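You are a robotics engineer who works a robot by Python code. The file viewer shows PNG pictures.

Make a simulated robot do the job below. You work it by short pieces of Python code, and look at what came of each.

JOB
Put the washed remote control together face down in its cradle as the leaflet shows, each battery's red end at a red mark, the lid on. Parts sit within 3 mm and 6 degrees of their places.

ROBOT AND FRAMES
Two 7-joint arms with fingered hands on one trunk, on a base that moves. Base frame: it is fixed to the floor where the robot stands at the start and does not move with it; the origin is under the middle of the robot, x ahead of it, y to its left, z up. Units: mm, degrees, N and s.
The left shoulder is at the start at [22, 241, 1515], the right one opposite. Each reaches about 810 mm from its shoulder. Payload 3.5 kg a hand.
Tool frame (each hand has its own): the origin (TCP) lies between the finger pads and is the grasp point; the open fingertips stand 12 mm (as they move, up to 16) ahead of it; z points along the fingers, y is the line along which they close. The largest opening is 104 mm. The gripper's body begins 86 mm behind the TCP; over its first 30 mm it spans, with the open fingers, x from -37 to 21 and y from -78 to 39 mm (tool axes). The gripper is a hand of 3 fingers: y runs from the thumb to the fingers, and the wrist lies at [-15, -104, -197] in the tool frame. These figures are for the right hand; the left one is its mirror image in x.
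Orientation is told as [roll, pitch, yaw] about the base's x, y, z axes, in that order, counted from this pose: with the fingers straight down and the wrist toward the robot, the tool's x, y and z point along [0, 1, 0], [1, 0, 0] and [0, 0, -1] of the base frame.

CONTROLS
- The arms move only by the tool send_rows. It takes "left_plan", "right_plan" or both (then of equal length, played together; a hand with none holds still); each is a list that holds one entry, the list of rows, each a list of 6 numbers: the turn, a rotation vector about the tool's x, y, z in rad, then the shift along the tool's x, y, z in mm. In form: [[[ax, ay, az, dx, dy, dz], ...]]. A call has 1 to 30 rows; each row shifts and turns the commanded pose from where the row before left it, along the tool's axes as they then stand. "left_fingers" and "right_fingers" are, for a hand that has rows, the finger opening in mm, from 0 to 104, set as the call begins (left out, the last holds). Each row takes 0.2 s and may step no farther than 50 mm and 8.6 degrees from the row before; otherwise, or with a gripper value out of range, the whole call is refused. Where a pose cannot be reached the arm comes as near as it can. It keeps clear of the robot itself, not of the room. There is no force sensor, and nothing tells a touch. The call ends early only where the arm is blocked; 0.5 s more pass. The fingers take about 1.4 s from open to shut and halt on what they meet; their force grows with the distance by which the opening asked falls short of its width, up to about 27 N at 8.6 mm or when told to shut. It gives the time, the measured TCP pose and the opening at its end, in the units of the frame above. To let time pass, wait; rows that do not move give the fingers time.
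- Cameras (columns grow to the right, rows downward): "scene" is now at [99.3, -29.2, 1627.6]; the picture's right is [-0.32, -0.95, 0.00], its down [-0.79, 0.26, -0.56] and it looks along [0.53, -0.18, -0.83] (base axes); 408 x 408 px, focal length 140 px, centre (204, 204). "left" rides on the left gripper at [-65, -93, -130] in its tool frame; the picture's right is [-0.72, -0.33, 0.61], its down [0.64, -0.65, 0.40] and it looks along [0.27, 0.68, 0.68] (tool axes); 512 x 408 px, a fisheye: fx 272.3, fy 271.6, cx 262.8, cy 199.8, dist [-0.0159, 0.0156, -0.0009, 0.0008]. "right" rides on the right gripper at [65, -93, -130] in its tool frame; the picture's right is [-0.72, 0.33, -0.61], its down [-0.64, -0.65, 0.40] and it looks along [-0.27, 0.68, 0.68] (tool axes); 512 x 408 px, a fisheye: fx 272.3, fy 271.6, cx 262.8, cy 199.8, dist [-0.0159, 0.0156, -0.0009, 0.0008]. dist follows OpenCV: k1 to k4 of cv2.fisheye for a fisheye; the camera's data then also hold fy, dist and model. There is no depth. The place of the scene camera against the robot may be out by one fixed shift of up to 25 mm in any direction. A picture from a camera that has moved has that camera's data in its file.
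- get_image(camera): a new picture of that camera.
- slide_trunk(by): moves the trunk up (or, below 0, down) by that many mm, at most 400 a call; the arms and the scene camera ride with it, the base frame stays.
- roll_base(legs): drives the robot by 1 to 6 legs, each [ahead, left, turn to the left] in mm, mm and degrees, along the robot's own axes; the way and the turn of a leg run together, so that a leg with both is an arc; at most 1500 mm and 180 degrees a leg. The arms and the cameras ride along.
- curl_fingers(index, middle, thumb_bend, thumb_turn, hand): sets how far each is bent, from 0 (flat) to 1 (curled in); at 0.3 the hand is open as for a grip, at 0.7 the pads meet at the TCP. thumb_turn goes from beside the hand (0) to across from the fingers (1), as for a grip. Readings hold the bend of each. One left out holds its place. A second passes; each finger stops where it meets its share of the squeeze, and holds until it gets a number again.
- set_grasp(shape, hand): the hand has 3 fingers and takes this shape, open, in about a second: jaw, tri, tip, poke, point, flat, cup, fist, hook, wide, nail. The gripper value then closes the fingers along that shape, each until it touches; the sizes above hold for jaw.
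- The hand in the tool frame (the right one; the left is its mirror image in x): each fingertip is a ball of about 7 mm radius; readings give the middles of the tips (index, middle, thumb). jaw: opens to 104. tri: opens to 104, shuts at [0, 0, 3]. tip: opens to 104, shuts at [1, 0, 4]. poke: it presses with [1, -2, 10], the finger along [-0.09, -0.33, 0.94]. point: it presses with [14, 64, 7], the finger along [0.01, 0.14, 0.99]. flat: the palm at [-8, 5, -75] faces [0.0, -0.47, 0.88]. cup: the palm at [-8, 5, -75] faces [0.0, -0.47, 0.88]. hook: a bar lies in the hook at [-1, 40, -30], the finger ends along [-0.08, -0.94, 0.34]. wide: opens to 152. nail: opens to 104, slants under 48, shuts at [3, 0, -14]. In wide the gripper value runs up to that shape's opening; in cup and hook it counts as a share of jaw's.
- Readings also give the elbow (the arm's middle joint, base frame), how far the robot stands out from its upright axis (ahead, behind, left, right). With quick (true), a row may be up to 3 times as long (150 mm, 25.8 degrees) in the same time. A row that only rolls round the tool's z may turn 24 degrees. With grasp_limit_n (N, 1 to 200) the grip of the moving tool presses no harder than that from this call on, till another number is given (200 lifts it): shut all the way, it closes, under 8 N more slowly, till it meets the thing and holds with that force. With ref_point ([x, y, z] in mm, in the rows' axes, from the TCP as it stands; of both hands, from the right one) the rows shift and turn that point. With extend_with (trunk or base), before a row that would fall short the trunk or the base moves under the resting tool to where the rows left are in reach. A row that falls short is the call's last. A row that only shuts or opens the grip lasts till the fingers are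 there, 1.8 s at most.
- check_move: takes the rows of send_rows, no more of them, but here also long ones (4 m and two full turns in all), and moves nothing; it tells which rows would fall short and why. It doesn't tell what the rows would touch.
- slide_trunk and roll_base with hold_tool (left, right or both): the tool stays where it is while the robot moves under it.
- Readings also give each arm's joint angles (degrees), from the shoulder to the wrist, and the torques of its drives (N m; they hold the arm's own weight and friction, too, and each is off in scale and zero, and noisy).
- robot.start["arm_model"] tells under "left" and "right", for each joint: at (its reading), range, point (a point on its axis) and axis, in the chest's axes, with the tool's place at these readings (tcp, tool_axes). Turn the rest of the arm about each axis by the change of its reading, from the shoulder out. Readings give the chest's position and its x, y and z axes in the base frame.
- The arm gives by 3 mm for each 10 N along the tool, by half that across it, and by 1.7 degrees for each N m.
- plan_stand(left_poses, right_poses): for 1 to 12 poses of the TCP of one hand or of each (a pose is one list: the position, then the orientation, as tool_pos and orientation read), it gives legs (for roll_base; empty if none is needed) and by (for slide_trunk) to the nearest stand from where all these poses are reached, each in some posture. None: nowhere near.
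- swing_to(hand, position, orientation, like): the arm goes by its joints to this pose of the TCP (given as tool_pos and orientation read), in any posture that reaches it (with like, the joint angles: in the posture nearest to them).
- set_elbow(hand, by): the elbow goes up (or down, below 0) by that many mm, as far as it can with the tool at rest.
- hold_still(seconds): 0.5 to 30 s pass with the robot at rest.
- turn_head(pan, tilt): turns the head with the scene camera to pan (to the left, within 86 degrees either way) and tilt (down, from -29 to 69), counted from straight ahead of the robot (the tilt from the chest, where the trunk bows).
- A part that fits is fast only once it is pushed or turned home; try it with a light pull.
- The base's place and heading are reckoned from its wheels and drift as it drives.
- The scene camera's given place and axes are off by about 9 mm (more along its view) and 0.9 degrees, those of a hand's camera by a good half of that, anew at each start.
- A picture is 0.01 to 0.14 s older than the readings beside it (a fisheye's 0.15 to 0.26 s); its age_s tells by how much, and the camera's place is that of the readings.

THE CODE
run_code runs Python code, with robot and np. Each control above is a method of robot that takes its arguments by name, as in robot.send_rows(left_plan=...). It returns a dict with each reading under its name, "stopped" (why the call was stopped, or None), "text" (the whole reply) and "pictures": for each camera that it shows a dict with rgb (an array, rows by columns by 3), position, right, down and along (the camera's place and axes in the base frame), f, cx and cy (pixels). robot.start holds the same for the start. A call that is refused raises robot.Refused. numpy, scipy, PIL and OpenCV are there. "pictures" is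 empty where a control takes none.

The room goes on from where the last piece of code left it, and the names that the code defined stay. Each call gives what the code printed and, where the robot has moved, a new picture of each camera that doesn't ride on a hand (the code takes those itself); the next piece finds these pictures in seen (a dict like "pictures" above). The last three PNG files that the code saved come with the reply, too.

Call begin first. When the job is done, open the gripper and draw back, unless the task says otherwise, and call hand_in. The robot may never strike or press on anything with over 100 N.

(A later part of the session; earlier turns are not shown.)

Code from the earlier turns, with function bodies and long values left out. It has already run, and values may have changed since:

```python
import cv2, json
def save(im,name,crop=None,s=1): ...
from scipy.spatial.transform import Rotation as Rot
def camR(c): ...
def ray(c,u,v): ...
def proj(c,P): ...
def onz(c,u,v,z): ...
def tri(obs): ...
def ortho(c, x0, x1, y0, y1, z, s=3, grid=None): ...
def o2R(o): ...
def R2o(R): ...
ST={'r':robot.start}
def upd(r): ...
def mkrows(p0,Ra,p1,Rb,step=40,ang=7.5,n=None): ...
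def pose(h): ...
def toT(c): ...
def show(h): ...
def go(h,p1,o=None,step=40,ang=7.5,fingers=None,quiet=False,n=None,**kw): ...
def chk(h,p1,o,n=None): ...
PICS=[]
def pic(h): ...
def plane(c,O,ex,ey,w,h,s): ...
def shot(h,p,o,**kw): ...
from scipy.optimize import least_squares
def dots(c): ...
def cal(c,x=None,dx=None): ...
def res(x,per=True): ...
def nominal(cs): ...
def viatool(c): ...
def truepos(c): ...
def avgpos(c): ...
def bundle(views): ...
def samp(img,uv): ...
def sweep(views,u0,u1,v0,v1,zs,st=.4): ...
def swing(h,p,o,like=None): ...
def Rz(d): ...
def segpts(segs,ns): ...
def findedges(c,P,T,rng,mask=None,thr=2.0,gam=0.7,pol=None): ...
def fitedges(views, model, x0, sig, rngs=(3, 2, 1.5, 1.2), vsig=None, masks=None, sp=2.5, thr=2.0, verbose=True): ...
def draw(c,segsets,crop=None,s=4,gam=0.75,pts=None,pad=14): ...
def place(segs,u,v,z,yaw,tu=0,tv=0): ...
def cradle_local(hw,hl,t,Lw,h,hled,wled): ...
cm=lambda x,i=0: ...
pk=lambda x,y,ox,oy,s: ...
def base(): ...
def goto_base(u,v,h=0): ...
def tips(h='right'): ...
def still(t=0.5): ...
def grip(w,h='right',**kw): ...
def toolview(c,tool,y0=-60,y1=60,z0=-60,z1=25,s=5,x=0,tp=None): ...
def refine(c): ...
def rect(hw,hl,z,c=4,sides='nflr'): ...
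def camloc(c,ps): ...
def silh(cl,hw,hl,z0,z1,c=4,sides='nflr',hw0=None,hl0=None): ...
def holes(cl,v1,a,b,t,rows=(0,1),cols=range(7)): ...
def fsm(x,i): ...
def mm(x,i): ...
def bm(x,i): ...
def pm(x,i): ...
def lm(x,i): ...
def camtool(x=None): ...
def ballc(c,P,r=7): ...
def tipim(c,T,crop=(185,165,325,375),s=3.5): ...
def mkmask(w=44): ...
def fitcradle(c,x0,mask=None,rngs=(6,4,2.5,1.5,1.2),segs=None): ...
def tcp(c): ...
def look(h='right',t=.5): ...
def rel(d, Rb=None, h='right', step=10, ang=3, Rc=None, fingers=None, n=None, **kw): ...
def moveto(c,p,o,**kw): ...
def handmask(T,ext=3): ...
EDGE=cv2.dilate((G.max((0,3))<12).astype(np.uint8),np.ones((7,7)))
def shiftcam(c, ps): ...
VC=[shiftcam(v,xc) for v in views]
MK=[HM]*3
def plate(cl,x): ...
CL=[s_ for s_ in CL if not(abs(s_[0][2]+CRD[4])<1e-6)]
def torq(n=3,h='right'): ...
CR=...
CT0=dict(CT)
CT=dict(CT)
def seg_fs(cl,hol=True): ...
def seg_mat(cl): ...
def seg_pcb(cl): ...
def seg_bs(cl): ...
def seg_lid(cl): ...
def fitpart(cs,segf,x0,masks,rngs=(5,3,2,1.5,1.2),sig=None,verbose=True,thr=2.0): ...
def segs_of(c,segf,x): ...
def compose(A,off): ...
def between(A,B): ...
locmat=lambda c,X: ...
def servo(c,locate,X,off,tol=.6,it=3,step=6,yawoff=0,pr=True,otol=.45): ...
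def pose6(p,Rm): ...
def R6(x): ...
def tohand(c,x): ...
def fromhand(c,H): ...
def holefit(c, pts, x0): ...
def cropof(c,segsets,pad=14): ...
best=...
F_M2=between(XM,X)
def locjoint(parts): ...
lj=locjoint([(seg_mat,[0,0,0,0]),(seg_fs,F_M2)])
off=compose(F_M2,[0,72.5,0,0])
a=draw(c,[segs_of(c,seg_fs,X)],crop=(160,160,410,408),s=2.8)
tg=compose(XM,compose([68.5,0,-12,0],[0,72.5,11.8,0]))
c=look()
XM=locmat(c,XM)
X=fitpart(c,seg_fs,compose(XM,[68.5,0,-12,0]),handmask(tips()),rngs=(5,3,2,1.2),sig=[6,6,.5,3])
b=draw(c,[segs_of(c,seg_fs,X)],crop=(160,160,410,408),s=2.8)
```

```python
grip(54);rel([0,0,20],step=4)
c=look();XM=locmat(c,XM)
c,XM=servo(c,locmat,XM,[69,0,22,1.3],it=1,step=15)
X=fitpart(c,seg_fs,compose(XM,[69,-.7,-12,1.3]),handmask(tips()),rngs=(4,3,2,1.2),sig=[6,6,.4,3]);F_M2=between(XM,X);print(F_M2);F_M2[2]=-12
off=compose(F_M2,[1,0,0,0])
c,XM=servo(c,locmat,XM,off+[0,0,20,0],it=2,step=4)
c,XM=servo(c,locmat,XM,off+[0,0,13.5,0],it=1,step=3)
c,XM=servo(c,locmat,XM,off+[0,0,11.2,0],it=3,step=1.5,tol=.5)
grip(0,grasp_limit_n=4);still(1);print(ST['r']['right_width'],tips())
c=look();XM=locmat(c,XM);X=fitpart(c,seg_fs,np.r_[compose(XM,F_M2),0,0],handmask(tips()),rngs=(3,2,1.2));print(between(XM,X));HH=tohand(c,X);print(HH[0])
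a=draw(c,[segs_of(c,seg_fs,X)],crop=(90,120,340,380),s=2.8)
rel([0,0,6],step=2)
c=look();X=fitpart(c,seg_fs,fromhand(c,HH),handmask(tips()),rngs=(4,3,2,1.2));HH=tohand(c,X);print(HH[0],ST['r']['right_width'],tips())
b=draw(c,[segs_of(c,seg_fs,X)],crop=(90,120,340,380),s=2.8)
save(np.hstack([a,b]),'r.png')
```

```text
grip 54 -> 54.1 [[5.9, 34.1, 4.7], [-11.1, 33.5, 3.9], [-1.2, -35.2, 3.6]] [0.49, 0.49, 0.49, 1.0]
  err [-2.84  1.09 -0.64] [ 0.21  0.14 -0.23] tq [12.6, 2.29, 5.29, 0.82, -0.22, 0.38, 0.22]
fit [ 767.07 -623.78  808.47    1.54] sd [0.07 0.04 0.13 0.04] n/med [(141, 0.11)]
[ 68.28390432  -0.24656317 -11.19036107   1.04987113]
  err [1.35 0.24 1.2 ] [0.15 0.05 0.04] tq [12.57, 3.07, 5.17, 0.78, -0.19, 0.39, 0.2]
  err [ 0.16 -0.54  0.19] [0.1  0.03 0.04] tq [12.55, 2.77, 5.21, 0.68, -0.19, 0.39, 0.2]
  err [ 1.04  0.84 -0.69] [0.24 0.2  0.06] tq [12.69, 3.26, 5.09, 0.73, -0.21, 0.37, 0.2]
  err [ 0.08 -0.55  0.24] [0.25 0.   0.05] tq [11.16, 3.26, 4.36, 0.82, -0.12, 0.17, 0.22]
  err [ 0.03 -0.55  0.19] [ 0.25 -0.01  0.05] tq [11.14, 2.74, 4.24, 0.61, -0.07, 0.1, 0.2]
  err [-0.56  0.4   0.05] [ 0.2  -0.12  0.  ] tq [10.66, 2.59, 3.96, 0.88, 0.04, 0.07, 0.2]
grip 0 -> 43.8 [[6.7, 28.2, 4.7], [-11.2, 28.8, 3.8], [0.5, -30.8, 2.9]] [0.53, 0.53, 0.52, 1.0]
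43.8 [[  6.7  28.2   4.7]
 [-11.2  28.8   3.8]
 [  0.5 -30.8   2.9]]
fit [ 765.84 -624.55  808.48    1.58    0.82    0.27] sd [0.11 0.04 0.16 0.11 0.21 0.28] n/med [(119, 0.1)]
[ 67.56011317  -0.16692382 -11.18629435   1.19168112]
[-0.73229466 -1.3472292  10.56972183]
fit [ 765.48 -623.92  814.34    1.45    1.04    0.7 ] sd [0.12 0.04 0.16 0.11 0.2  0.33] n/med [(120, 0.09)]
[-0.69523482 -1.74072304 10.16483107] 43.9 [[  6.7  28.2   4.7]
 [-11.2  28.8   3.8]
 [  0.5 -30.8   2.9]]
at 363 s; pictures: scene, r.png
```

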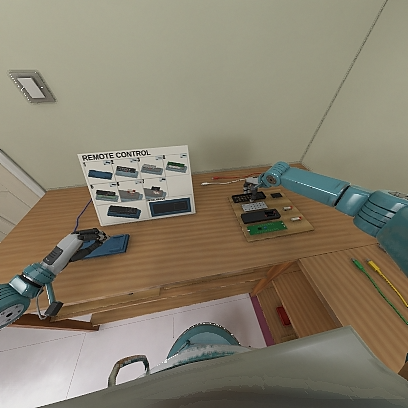

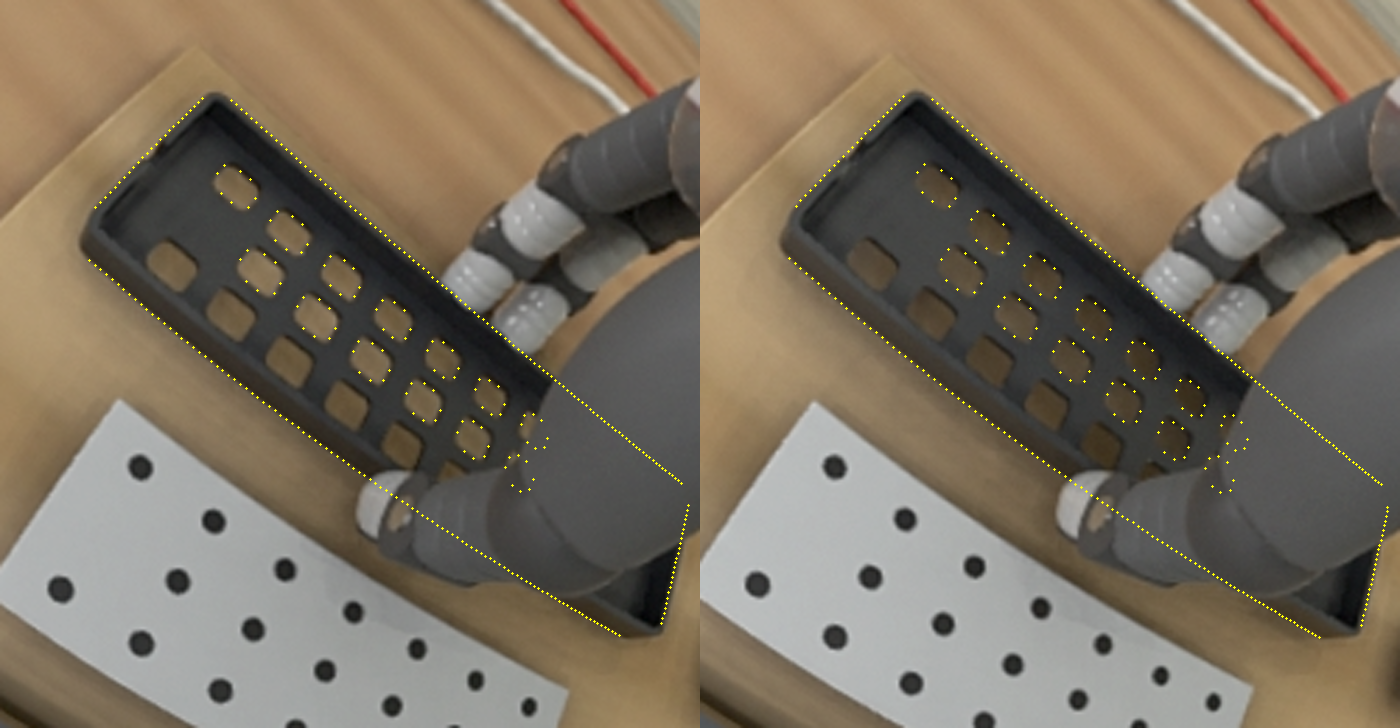

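```python
rel([0,0,65],step=12)
c=look();X=fitpart(c,seg_fs,fromhand(c,HH),handmask(tips()),rngs=(4,3,2,1.2));HH=tohand(c,X);print(HH[0],ST['r']['right_width'])
go('right',[625,-400,890],[0,0,0],step=25)
goto_base(129,-40)
go('right',[617,-40,880],[0,0,0],step=25)
c=look();X=fitpart(c,seg_fs,fromhand(c,HH),handmask(tips()),rngs=(4,3,2,1.2));HH=tohand(c,X);print(HH[0],ST['r']['right_width'])
def boxmask(c,x,hw,hl,z0,z1,m=None,d=2):
    P=np.array([(a*hw,b*hl*t,z) for a in(1,-1) for b in(1,-1) for t in np.linspace(0,1,8) for z in(z0,z1)])@R6(x).T+x[:3]
    mm=np.zeros((408,512),np.uint8)
    ts=np.linspace(-hl,hl,13)
    for a,b in zip(ts[:-1],ts[1:]):
        P=np.array([(sg*hw,y,z) for sg in(1,0,-1) for y in(a,b) for z in(z0,z1)])@R6(x).T+x[:3];cv2.fillConvexPoly(mm,cv2.convexHull(np.round(proj(c,P)).astype(np.int32)),1)
    mm=cv2.dilate(mm,np.ones((2*d+1,2*d+1)));return mm if m is None else mm|m
CR=fitcradle(c,CR,boxmask(c,X,24,85,0,9.5,handmask(tips())),rngs=(8,5,3,2,1.2),segs=CL)
save(draw(c,[place(CL,*CR),segs_of(c,seg_fs,X)],s=3.5),'r.png')
```

```text
fit [ 766.58 -623.87  879.86    1.      1.05    1.  ] sd [0.1  0.04 0.14 0.1  0.17 0.26] n/med [(122, 0.08)]
[-0.41771054 -1.54720184 10.11024817] 44.0
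right p [ 624.1 -399.3  890.5] o [-0.4 -0.4 -0.2] w 43.4 q [74.2, 35.7, -79.4, 117.7, 33.9, -88.0, 77.9] elb [ 442. -682. 1071.] t 367.7 stopped None
base [127.3 -42.    0.3] None
right p [615.8 -40.6 880.2] o [ 0.  -0.1  0.4] w 43.4 q [74.0, 15.6, -82.0, 106.6, 30.1, -94.6, 83.7] elb [ 474. -330. 1052.] t 371.5 stopped None
fit [613.65 -41.03 869.97  -0.49   0.85   0.06] sd [0.11 0.04 0.15 0.1  0.19 0.29] n/med [(123, 0.1)]
[-0.37990567 -1.63132877 10.54644234] 44.7
fit [616.72  49.17 822.76  -0.3 ] sd [0.04 0.06 0.11 0.02] n/med [(210, 0.05)]
at 372 s; pictures: scene, r.png
```

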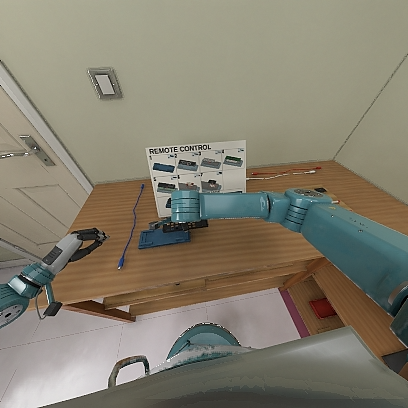

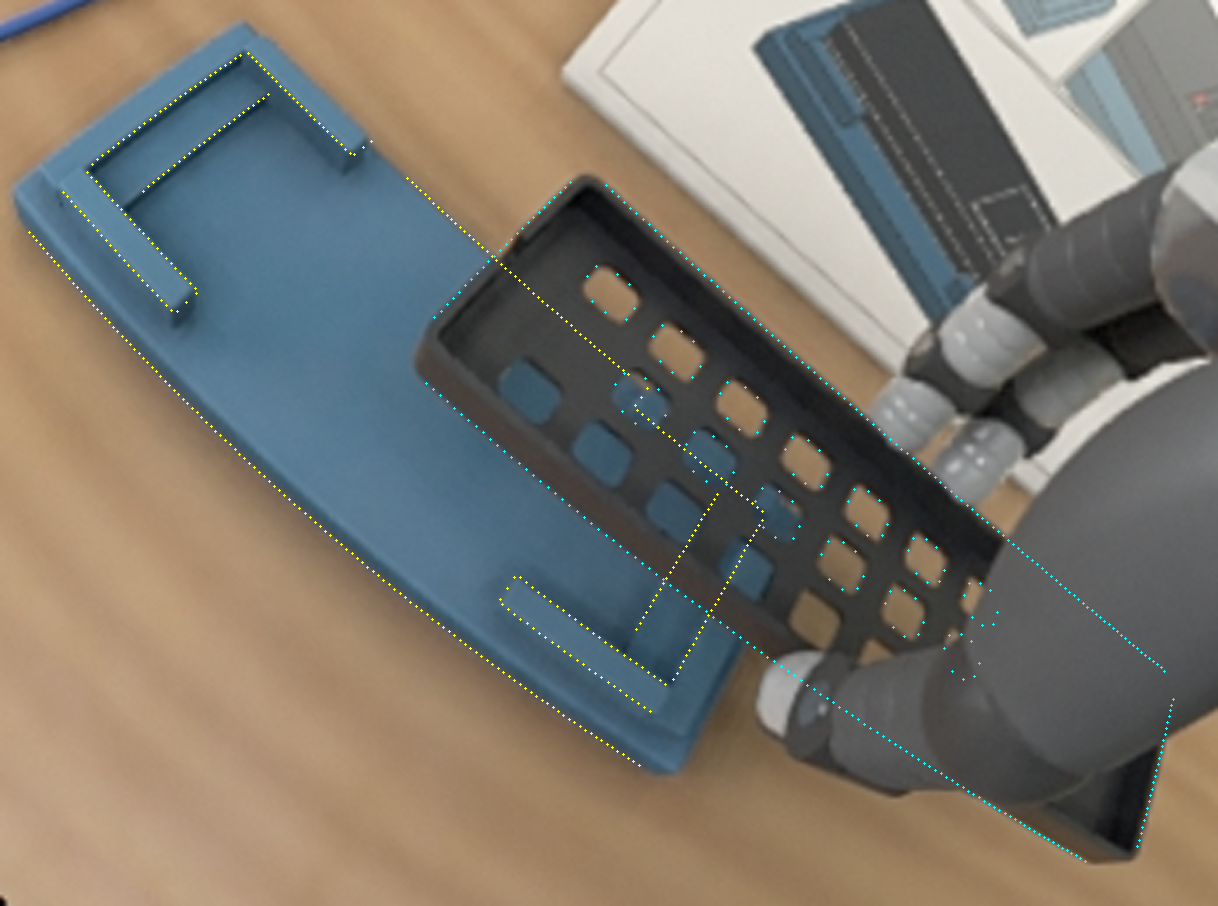

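```python
def outer(x):
    S=[((-28,x[0],x[1]),(28,x[0],x[1]))]
    for sv in(1,-1): S+=[((x[2],sv*47,x[3]),(x[2],sv*83,x[3]))]
    return S
VC2=[VC[i] for i in(0,3,4,5)]+[shiftcam(c,CR)];MK2=[MK[i] for i in(0,3,4,5)]+[boxmask(c,X,24,85,0,9.5,handmask(tips()))]
xo,_=fitedges(VC2,lambda x,i:outer(x),[93,0,32.2,0],[2,.5,2,.3],masks=MK2,rngs=(3,2,1.2))
CL2=CL+outer(xo)
cl=cal(avgpos(pic('left')))
def leftsegs():
    S=[((-38.3,-95,-22.6),(-38.3,95,-22.6)),((-34,100,-22.6),(34,100,-22.6)),((38.3,-40,-11.7),(38.3,35,-11.7))]
    S+=[((xo[2],sv*47,xo[3]),(xo[2],sv*83,xo[3])) for sv in(1,-1)]+[((-28,-xo[0],xo[1]),(28,-xo[0],xo[1]))]
    S+=[((25,sv*47,0),(25,sv*83,0)) for sv in(1,-1)]+[((-32.2,sv*47,0),(-32.2,sv*83,0)) for sv in(1,-1)]+[((-38,-95,-12),(-38,95,-12))]
    S+=[((-38,-99.7,-13),(-38,-99.7,-21)),((38,99.7,-13),(38,99.7,-21))]
    return S
_,vv=fitedges([cl],lambda x,i:place(leftsegs(),*CR),[0],[1],vsig=(.008,4),rngs=(5,4,3,2,1.5),thr=1.0,sp=2)
print(vv[0]['position']-cl['position'],np.degrees(Rot.from_matrix(camR(vv[0])@camR(cl).T).as_rotvec()))
save(draw(vv[0],[place(leftsegs(),*CR),segs_of(vv[0],lambda cl:seg_fs(cl,False),X)],s=5),'l.png')
save(draw(c,[place(CL2,*CR)],s=4),'r.png')
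```

```text
fit [95.18 -2.32 32.16  0.2 ] sd [0.2  0.26 0.16 0.22] n/med [(50, 0.1), (50, 0.06), (36, 0.47), (50, 0.16), (36, 0.13)]
fit [0.] sd [1.] n/med [(396, 0.26)]
[ 5.42373662  2.14867878 -1.18627319] [-0.52976102  0.51855852 -0.19029266]
at 372 s; pictures: l.png, r.png
```

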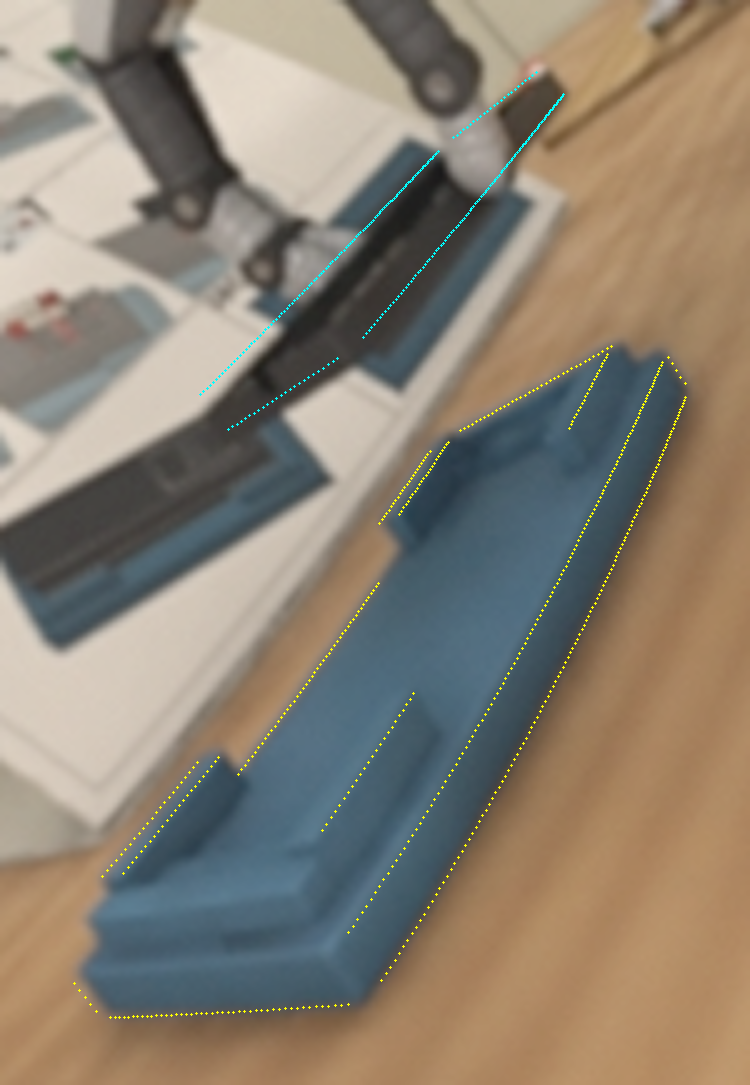

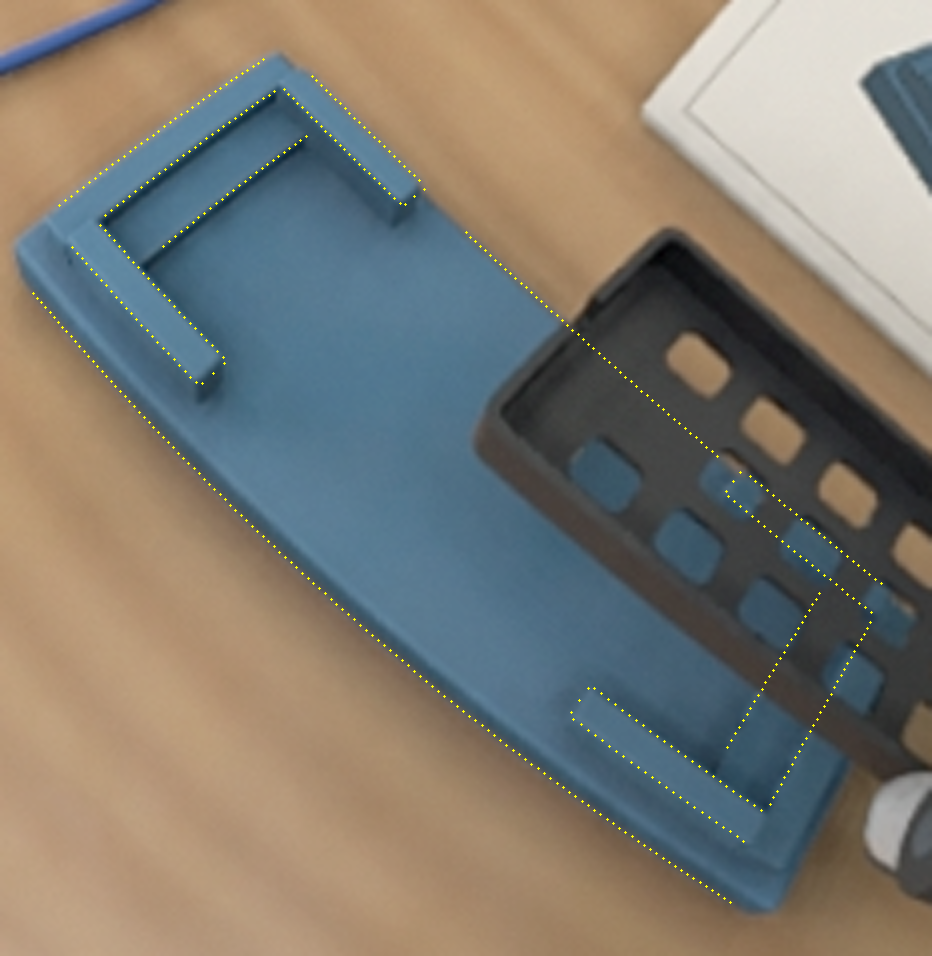

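```python
cgrip=[cal(p_) for p_ in PICS if p_['cam']=='right' and abs(p_['tool'][0][1]+622)<6 and p_['tool'][0][2]<823][-1]
XMg=locmat(cgrip,XM);Xg=fitpart(cgrip,seg_fs,compose(XMg,F_M2),handmask(tips()),rngs=(3,2,1.2),sig=[6,6,.01,3]);print(between(XMg,Xg))
HT=tohand(cgrip,Xg);print(HT[0],HH[0])
def loccr(c,X,held=None):
    m=handmask(tips())
    if held is not None: m=boxmask(c,fromhand(c,held[0]),*held[1:],m=m,d=1)
    x,_=fitedges([c],lambda x,i:place(CL2,*x),X,[3,3,1.5,.15],rngs=(4,3,1.5,1.2),masks=[m],verbose=False);return x
def servo_part(c,locate,X,H,off,tol=.5,it=3,step=5,otol=.4,tilt=(0,0)):
    for k in range(it):
        tg=compose(X,off);cur=fromhand(c,H);p,Rr=tcp(c)
        eo=np.array([cur[4]-tilt[0],cur[5]-tilt[1],cur[3]-tg[3]]);eo=(eo+180)%360-180
        corr=np.where(np.abs(eo)>1,eo,np.where(np.abs(eo)>[otol,otol,.1],eo*[.6,.6,.9],0))
        dR=Rot.from_euler('xyz',-corr,degrees=True).as_matrix();Rb=dR@Rr
        moveto(c,tg[:3]-Rb@H[0],Rb,step=step)
        c=look();X=locate(c,X);cur=fromhand(c,H);e=between(compose(X,off),cur);e[3]=(e[3]+180)%360-180
        print('  err',e.round(2),'tilt',cur[4:].round(2),'tq',ST['r']['right_joint torques'])
        if np.abs(e[:2]).max()<tol and abs(e[2])<max(tol,.6) and abs(e[3])<.25: break
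    return c,X
lc=lambda c,X:loccr(c,X,(HT,24,85,0,9.5))
c,CR=servo_part(c,lc,CR,HT,[0,0,18,0],it=2,step=15)
c,CR=servo_part(c,lc,CR,HT,[0,0,3,0],it=3,step=4)
X=fitpart(c,seg_fs,fromhand(c,HT),handmask(tips()),rngs=(2,1.2));print(CR,between(CR,X))
save(draw(c,[place(CL2,*CR),segs_of(c,seg_fs,fromhand(c,HT))],s=4),'r.png')
cl=cal(avgpos(pic('left')));save(cl,'l.png',(352,80,512,300),5)
```

```text
fit [ 766.3  -624.65  807.67    1.17] sd [0.04 0.05 0.01 0.04] n/med [(120, 0.2)]
[ 68.01590664  -0.26942525 -11.99682337   0.77961364]
[-0.84720995 -0.8950559  11.38091794] [-0.37990567 -1.63132877 10.54644234]
  err [ 1.22 -4.13 -0.77 -0.03] tilt [-0.21  0.02] tq [11.53, -2.44, 4.69, 1.67, -0.63, 0.0, 0.21]
  err [-0.69 -0.69  0.62 -0.09] tilt [-0.24 -0.04] tq [11.47, -2.38, 4.69, 1.83, -0.62, -0.01, 0.21]
  err [-0.33  1.35 -1.4  -0.02] tilt [-0.21 -0.  ] tq [11.37, -2.42, 4.65, 1.91, -0.62, -0.03, 0.21]
  err [ 0.78  0.13 -0.83 -0.03] tilt [-0.18 -0.08] tq [11.38, -3.28, 4.66, 1.82, -0.62, 0.0, 0.21]
  err [ 0.64  0.16  0.4  -0.04] tilt [-0.23  0.04] tq [11.38, -2.52, 4.63, 1.79, -0.62, 0.0, 0.21]
fit [616.85  51.83 827.28  -2.13  -3.33  -0.39] sd [0.15 0.06 0.26 0.17 0.37 0.35] n/med [(114, 0.27)]
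[617.12197361  51.7714987  822.31178857  -0.35455391] [-0.2698145   0.05572661  4.96764834 -1.77895152]
at 380 s; pictures: scene, r.png, l.png
```

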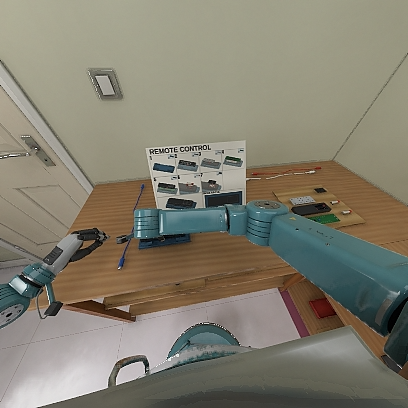

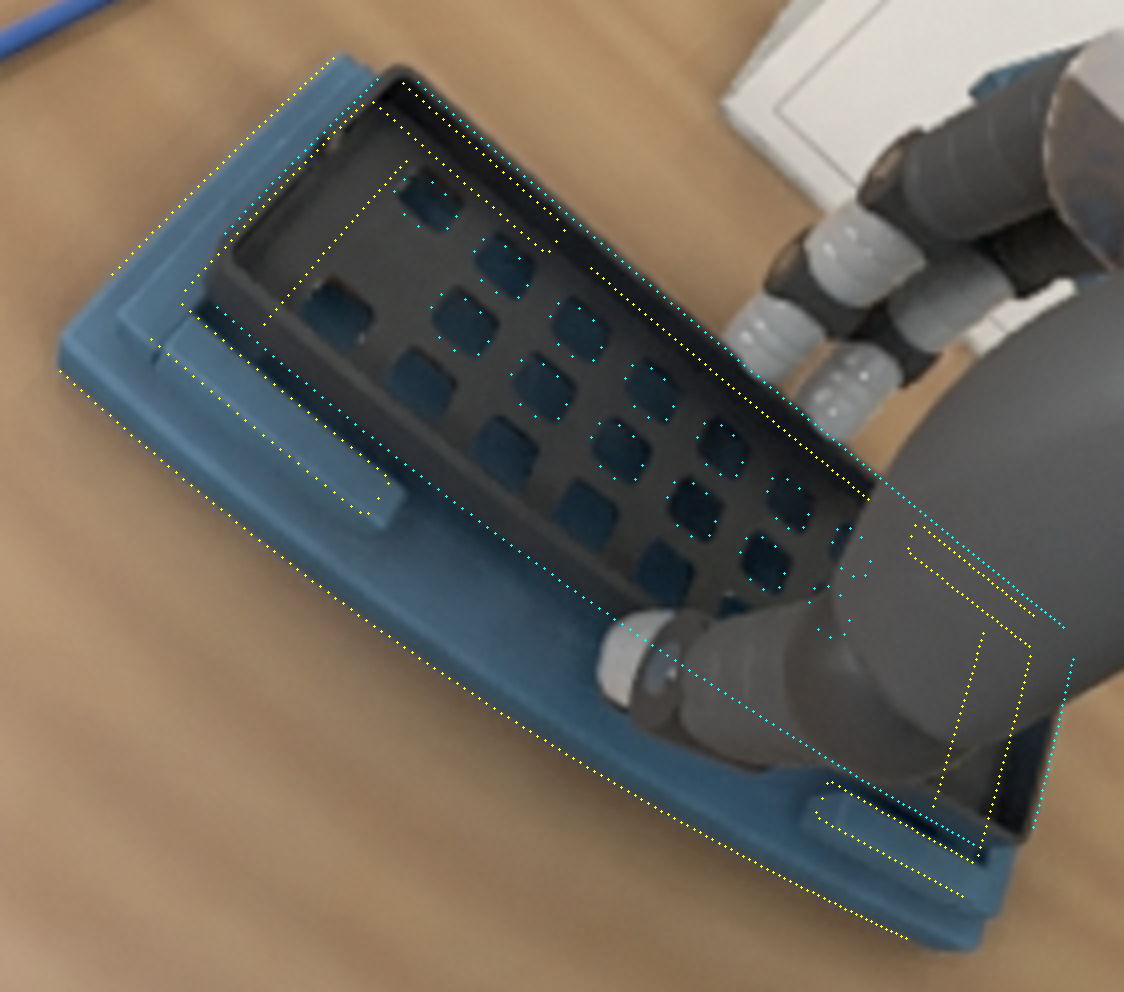

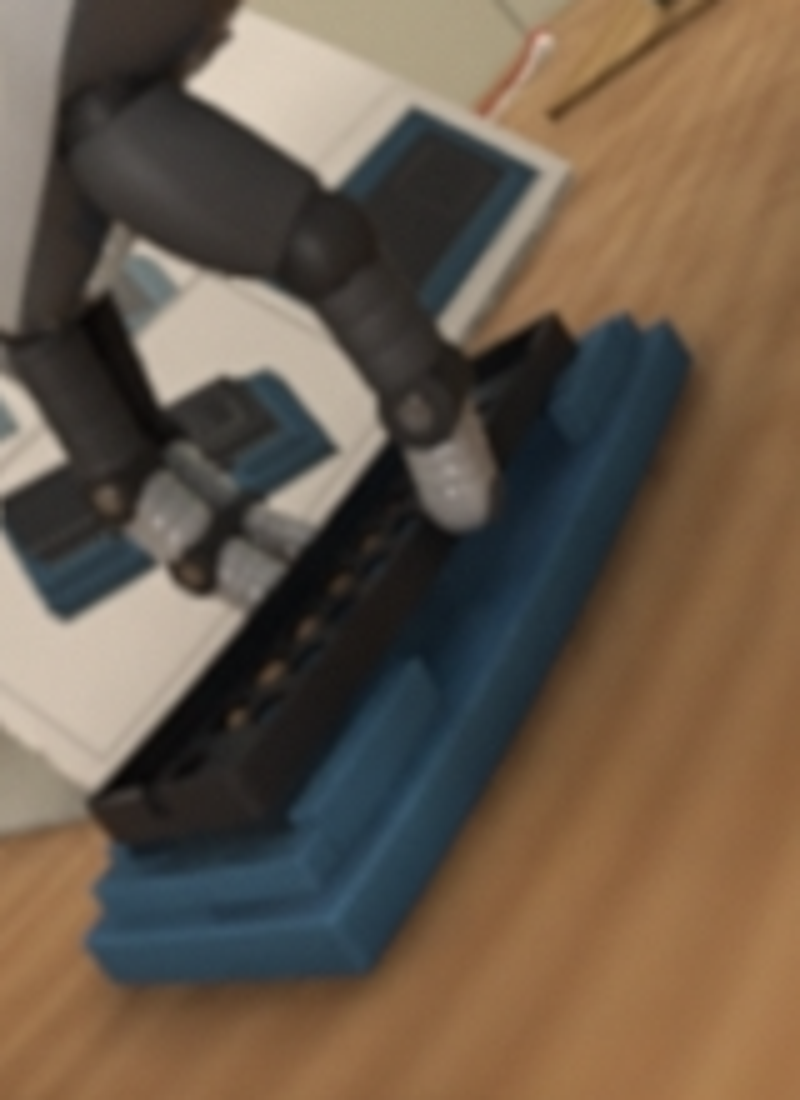

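```python
cbad=c
rel([0,0,6],step=3)
def crsegs(cl):
    S=list(CL)+outer(xo)[1:]
    a=(xo[0]-cl[1])/(cl[2]-xo[1]);b=(100-cl[1])/(cl[2]+11.7)
    if a>b+.004: S+=[outer(xo)[0]]
    elif b>a+.004 and cl[1]<99: S+=[((-34,100,-11.7),(34,100,-11.7))]
    return S
CR0=np.array([616.72,49.17,822.76,-.3])
def loccr(c,X=None,held=None,extra=None,verbose=False,rngs=(3,2,1.5,1.2)):
    m=handmask(tips())
    if held is not None: m=boxmask(c,fromhand(c,held[0]),*held[1:],m=m,d=1)
    if extra is not None: m=m|extra
    S=crsegs(camloc(c,CR0))
    x,_=fitedges([c],lambda x,i:place(S,*x),CR0,[1,1,1,.12],rngs=rngs,masks=[m],verbose=verbose,sp=1.5,thr=1.2);return x
c=look();CR=loccr(c,CR,(HT,24,85,0,9.5),verbose=True);CRb=loccr(cbad,CR,(HT,24,85,0,9.5),verbose=True)
X=fitpart(c,seg_fs,fromhand(c,HT),handmask(tips()),rngs=(4,3,2,1.2),thr=1);print(between(CR,X),tohand(c,X)[0],tips(),ST['r']['right_width'])
save(draw(c,[place(crsegs(camloc(c,CR)),*CR),segs_of(c,seg_fs,X)],s=4,gam=.55),'r.png')
crop=(100,120,320,340)
save(np.hstack([draw(cal(PICS[i]),[segs_of(cal(PICS[i]),lambda cl:seg_fs(cl,False),fromhand(cal(PICS[i]),HT))],crop=(105,130,225,280),s=3.2,gam=.55) for i in [p_['id'] for p_ in PICS if p_['cam']=='right'][-7:-3]]),'l.png')
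```

```text
fit [617.02  49.03 822.38  -0.36] sd [0.05 0.04 0.16 0.02] n/med [(276, 0.08)]
fit [616.91  48.7  822.91  -0.35] sd [0.07 0.05 0.19 0.01] n/med [(277, 0.08)]
fit [619.12  51.26 830.13  -1.31   0.96  -2.14] sd [0.13 0.05 0.17 0.11 0.22 0.37] n/med [(113, 0.23)]
[ 2.08405593  2.24722146  7.75465122 -0.94787113] [-1.51240843  0.5512448  13.78172776] [[  7.1  28.8   3.9]
 [-10.7  28.9   3.5]
 [  0.5 -30.8   2.9]] 44.5
at 381 s; pictures: scene, r.png, l.png
```

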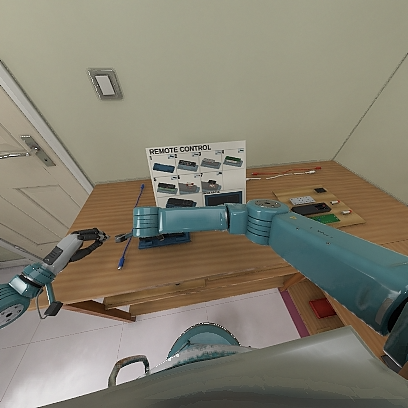

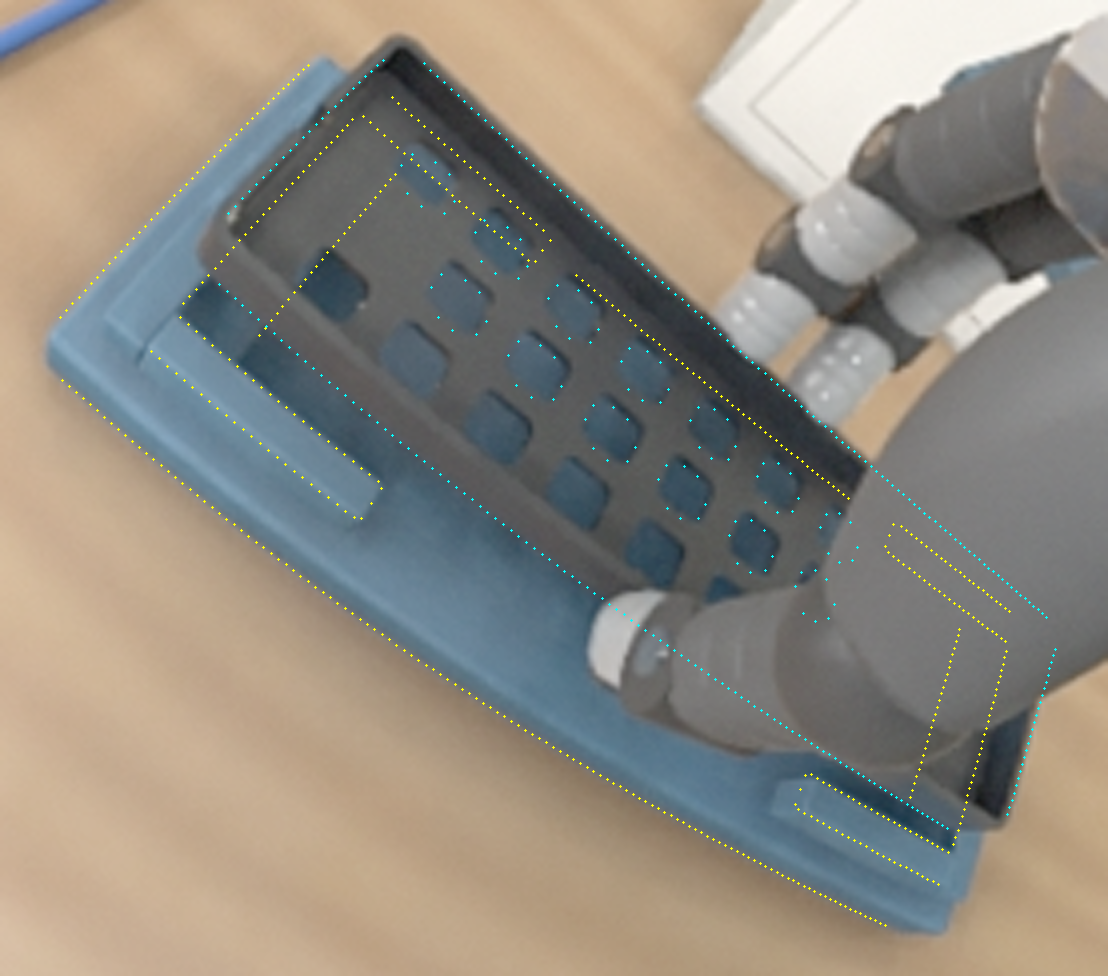

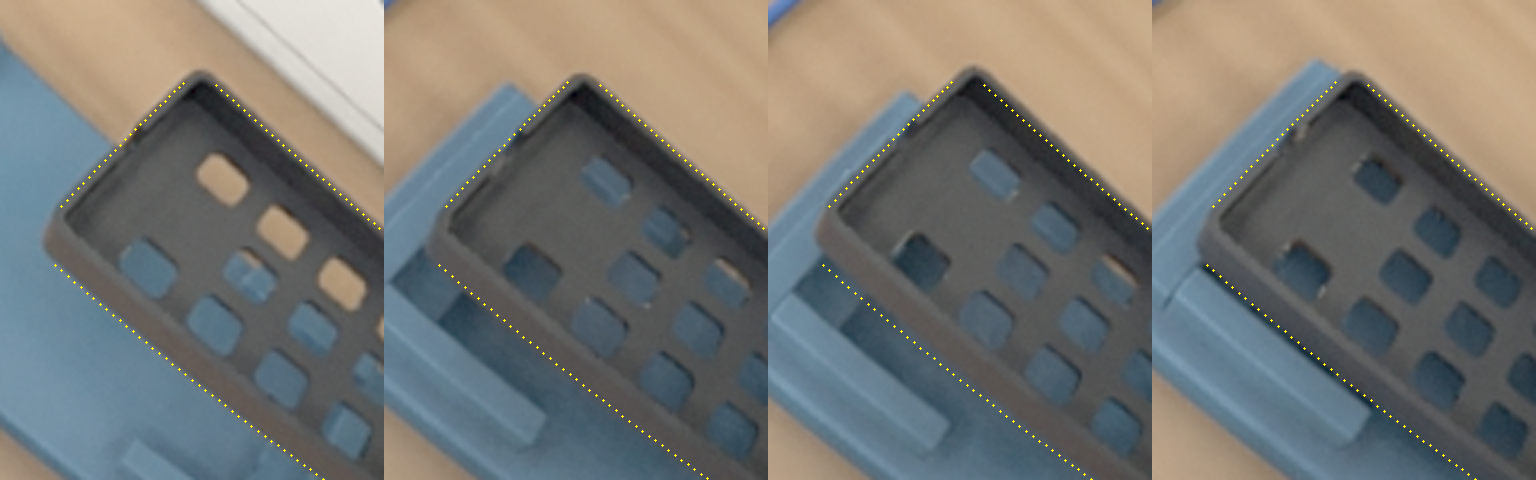

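```python
def seg_fs2(cl):
    S=silh(cl,23.9,84.8,0,9.3,c=5,hw0=24,hl0=85)
    S+=rect(22.1,83.1,9.3,3,'f')+[((-19,83.1,9.3),(-5,83.1,9.3)),((5,83.1,9.3),(19,83.1,9.3))]
    return S
def fitheld(c,segf,H,sig=(2,2,.4,2,.4,.6),rngs=(4,3,2,1.2),verbose=False,thr=1.5):
    x=fitpart(c,segf,fromhand(c,H),handmask(tips()),rngs=rngs,sig=list(sig),verbose=verbose,thr=thr);return x
for k in range(4):
    c=look(t=.7);X=fitheld(c,seg_fs2,HT,verbose=True);CR=loccr(c,CR,(tohand(c,X),24,85,0,9.5));print(between(CR,X).round(2),tips().ravel())
save(draw(c,[place(crsegs(camloc(c,CR)),*CR),segs_of(c,seg_fs2,X)],s=4.5,gam=.55),'r.png')
```

```text
fit [617.96  52.57 832.9   -1.03   1.89  -2.17] sd [0.15 0.06 0.2  0.11 0.21 0.38] n/med [(108, 0.17)]
[ 0.98  3.8  10.19 -0.66] [  7.1  28.8   3.9 -10.7  28.9   3.5   0.5 -30.8   2.9]
fit [617.98  52.53 832.88  -0.98   1.96  -2.22] sd [0.15 0.05 0.19 0.11 0.21 0.38] n/med [(109, 0.16)]
[ 0.92  3.72 10.37 -0.62] [  7.1  28.8   3.9 -10.7  28.9   3.5   0.5 -30.8   2.9]
fit [618.    52.65 832.8   -1.     1.92  -2.21] sd [0.15 0.05 0.19 0.11 0.21 0.38] n/med [(109, 0.17)]
[ 0.96  3.68 10.34 -0.64] [  7.1  28.8   3.9 -10.7  28.9   3.5   0.5 -30.8   2.9]
fit [617.97  52.63 832.84  -1.02   1.88  -2.19] sd [0.15 0.05 0.19 0.11 0.21 0.38] n/med [(108, 0.17)]
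[ 1.02  3.73 10.11 -0.65] [  7.1  28.8   3.9 -10.7  28.9   3.5   0.5 -30.8   2.9]
at 384 s; pictures: scene, r.png
```

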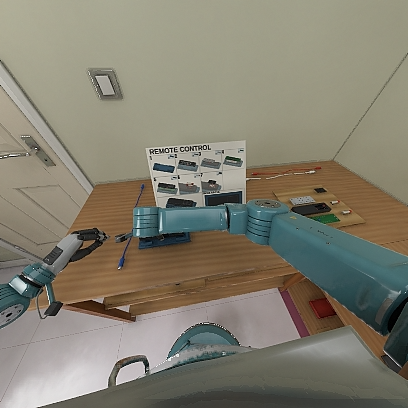

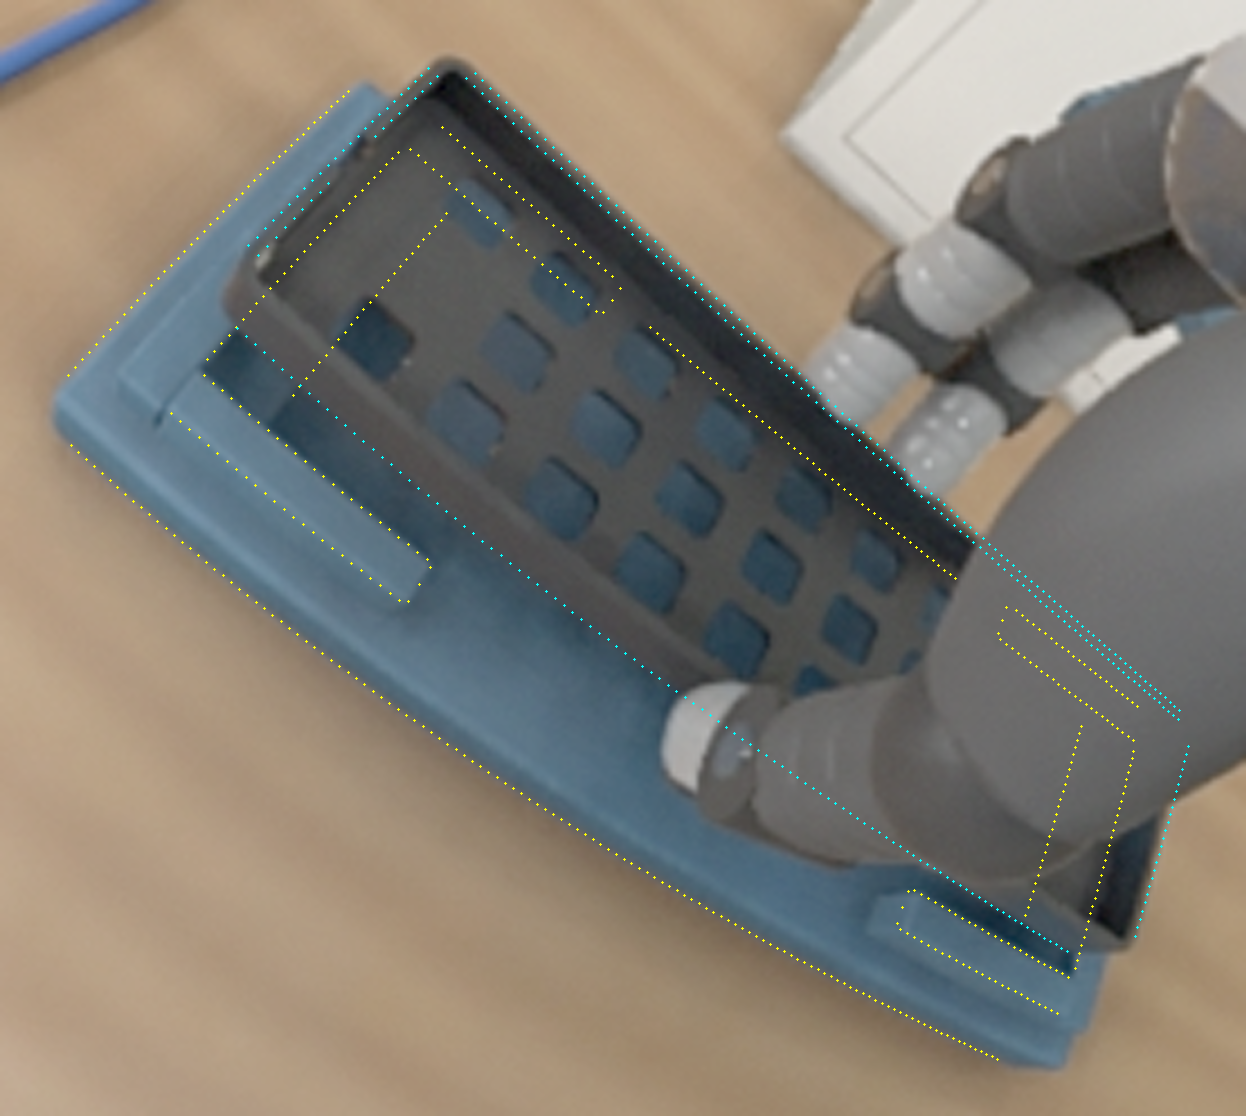

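```python
# leaflet plane in the cradle frame, from right-camera views taken after the cradle's shift
RV=[VC[3],VC[4],VC[5],VC2[-1],shiftcam(c,CR)];RM=[MK[3],MK[4],MK[5],MK2[-1],boxmask(c,X,24,85,0,9.5,handmask(tips()))]
def gray(c,sig=0.6):
    g=np.asarray(c['rgb']).astype(np.float32).mean(2);g=cv2.GaussianBlur(g,(0,0),sig);return g
def lplane(x):
    Rm=Rz(x[2]);eup=Rm@np.array([np.sin(np.radians(x[1])),0,np.cos(np.radians(x[1]))]);return np.array([x[0],0,0.]),Rm@np.array([0,1.,0]),eup
A_,B_=np.meshgrid(np.arange(-200,24,1.0),np.arange(-6,215,1.0))
def lpts(x): O,a,b=lplane(x);return O+A_[...,None]*a+B_[...,None]*b
def hp(im,valid):
    v=valid.astype(np.float32);m=cv2.GaussianBlur(im*v,(0,0),8)/(cv2.GaussianBlur(v,(0,0),8)+1e-6);return cv2.GaussianBlur((im/(m+10)-m/(m+10))*v,(0,0),.8)
def warp(c,P,m,g=None):
    uv=proj(c,P).astype(np.float32);g=gray(c) if g is None else g
    return cv2.remap(g,uv[...,0],uv[...,1],cv2.INTER_CUBIC),cv2.remap(m,uv[...,0],uv[...,1],cv2.INTER_NEAREST,borderValue=1)==0
x0=np.array([100.,30,0]);GR=[gray(v) for v in RV]
for blur in (3,1.5,0):
    P=lpts(x0);val=[cv2.erode(warp(v,P,m)[1].astype(np.uint8),np.ones((9,9)))>0 for v,m in zip(RV,RM)]
    def f(x):
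        P=lpts(x);W_=[hp(warp(v,P,m,g)[0],va) for v,m,g,va in zip(RV,RM,GR,val)]
        if blur: W_=[cv2.GaussianBlur(w,(0,0),blur) for w in W_]
        return np.concatenate([(W_[i]-W_[j])[val[i]&val[j]][::3] for i in range(5) for j in range(i)])
    s=least_squares(f,x0,diff_step=None,x_scale=[1,1,1],jac=lambda x:np.array([(f(x+d)-f(x-d))/.4 for d in np.eye(3)*.2]).T,max_nfev=15);x0=s.x;print(x0,np.std(s.fun))
LP=x0;PL=lpts(LP)
W_=[warp(v,PL,m) for v,m in zip(RV,RM)]
save(np.hstack([(w*va)[::-1,::-1] for w,va in W_]).clip(0,255),'r.png',s=1.3)
```

```text
[115.77545467  30.51383938  -0.37228748] 0.018791392
[116.06008594  30.39352268  -0.38339226] 0.023437193
[116.34194999  30.25444101  -0.36754731] 0.031195685
at 384 s; pictures: r.png
```

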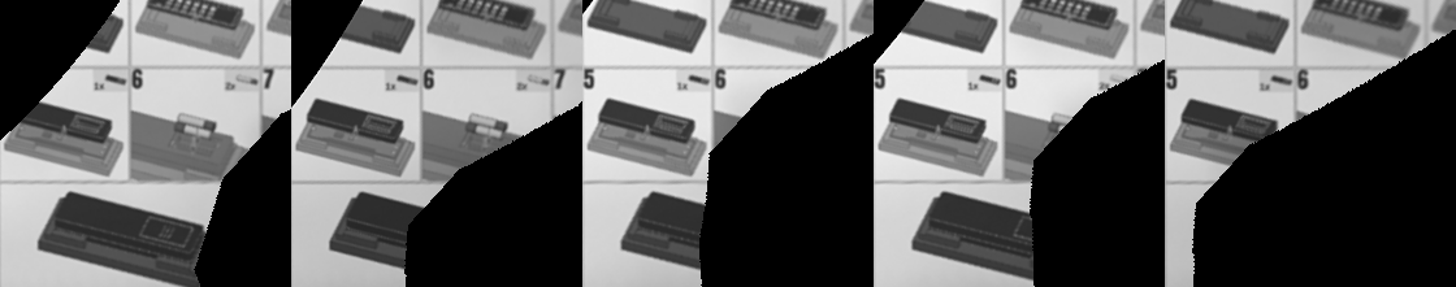

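```python
val=[cv2.erode(va.astype(np.uint8),np.ones((7,7)))>0 for w,va in W_]
TPL=np.sum([hp(w,va)*va for (w,_),va in zip(W_,val)],0)/np.maximum(1,np.sum(val,0));TV=np.sum(val,0)>0
def offc(c,dx):
    d=dict(c);d['position']=c['position']+dx[3:];d['right'],d['down'],d['along']=(Rot.from_rotvec(dx[:3]).as_matrix()@camR(c)).T;return d
def register(c,mask,segs,sig,iters=((3,4),(1.5,2.5),(.8,1.5),(.8,1.2)),wl=1.0,verbose=True,lmask=None):
    # c in the cradle frame; returns the corrected camera
    g=gray(c);y=np.zeros(6);sg=np.array([sig[0]]*3+[sig[1]]*3);hs=np.array([.0005]*3+[.15]*3)
    ns=[max(1,int(np.linalg.norm(np.subtract(b,a))/2)) for a,b in segs];P,T,I=segpts(segs,ns)
    for blur,rng in iters:
        cc=offc(c,y);va=(cv2.erode(warp(cc,PL,mask,g)[1].astype(np.uint8),np.ones((7,7)))>0)&TV
        if lmask is not None: va&=lmask
        Tb=cv2.GaussianBlur(TPL.astype(np.float32),(0,0),blur);vs=cv2.erode(va.astype(np.uint8),np.ones((7,7)))>0
        q,n,ok=findedges(cc,P,T,rng,mask,1.0)
        for it in range(3):
            def f(y):
                cc=offc(c,y);w=cv2.GaussianBlur(hp(warp(cc,PL,mask,g)[0],va),(0,0),blur*.8)
                return np.r_[(w-Tb)[vs][::2]/.35*wl,((proj(cc,P)-q)*n).sum(1)[ok]/.6]
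            r=f(y);J=np.array([(f(y+d)-r)/h for d,h in zip(np.diag(hs),hs)]).T;nl=len(r)-ok.sum()
            wt=np.r_[1/(1+(r[:nl]/(.08/.35*wl))**2),1/(1+(r[nl:]/(rng*.5))**2)]
            y=y-np.linalg.solve(J.T@(J*wt[:,None])+np.diag(1/sg**2),J.T@(r*wt)+y/sg**2)
    if verbose: print('reg',np.degrees(y[:3]).round(2),y[3:].round(2),'leaf',nl,round(float(np.median(np.abs(r[:nl])))*.35/wl,3) if nl else 0,'edges',ok.sum(),round(float(np.median(np.abs(r[nl:])))*.6,2))
    return offc(c,y),y
LM=np.zeros((408,512),np.uint8);cv2.fillPoly(LM,[np.array([(0,190),(150,125),(195,125),(260,190),(300,240),(290,275),(240,300),(140,275),(70,360),(70,408),(0,408)])],1);LM|=EDGE[:,::-1].copy()|EDGE
cl0=shiftcam(cal([p_ for p_ in PICS if p_['cam']=='left'][-2]),CR0)
m=LM.copy();cv2.fillPoly(m,[np.array([(370,0),(512,0),(512,100),(470,135),(400,180),(380,140)])],1)
cl0r,y=register(cl0,m,leftsegs(),(.01,4))
save(draw(cl0r,[leftsegs()],s=5),'l.png')
w,va=warp(cl0r,PL,m);save(np.hstack([(hp(w,va)*va*200+128)[::-1,::-1],(TPL*200+128)[::-1,::-1]]).clip(0,255),'s.png',s=2.5)
for v,mm_ in zip(RV,RM): register(v,mm_,crsegs(v['position']),(.001,1))
```

```text
reg [-0.17 -0.21  0.63] [ 3.56 -1.31 -3.38] leaf 19197 0.02 edges 388 0.26
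reg [ 0.    0.05 -0.03] [ 0.09 -0.05  0.16] leaf 17266 0.005 edges 395 0.06
reg [-0.01 -0.01 -0.02] [0.05 0.09 0.02] leaf 15378 0.004 edges 298 0.18
reg [-0.01  0.05  0.01] [0.14 0.06 0.12] leaf 13501 0.005 edges 354 0.06
reg [-0.    0.06 -0.  ] [ 0.19 -0.    0.1 ] leaf 15821 0.005 edges 308 0.06
reg [-0.05  0.02  0.03] [-0.04  0.12  0.24] leaf 9515 0.004 edges 211 0.09
at 384 s; pictures: l.png, s.png
```

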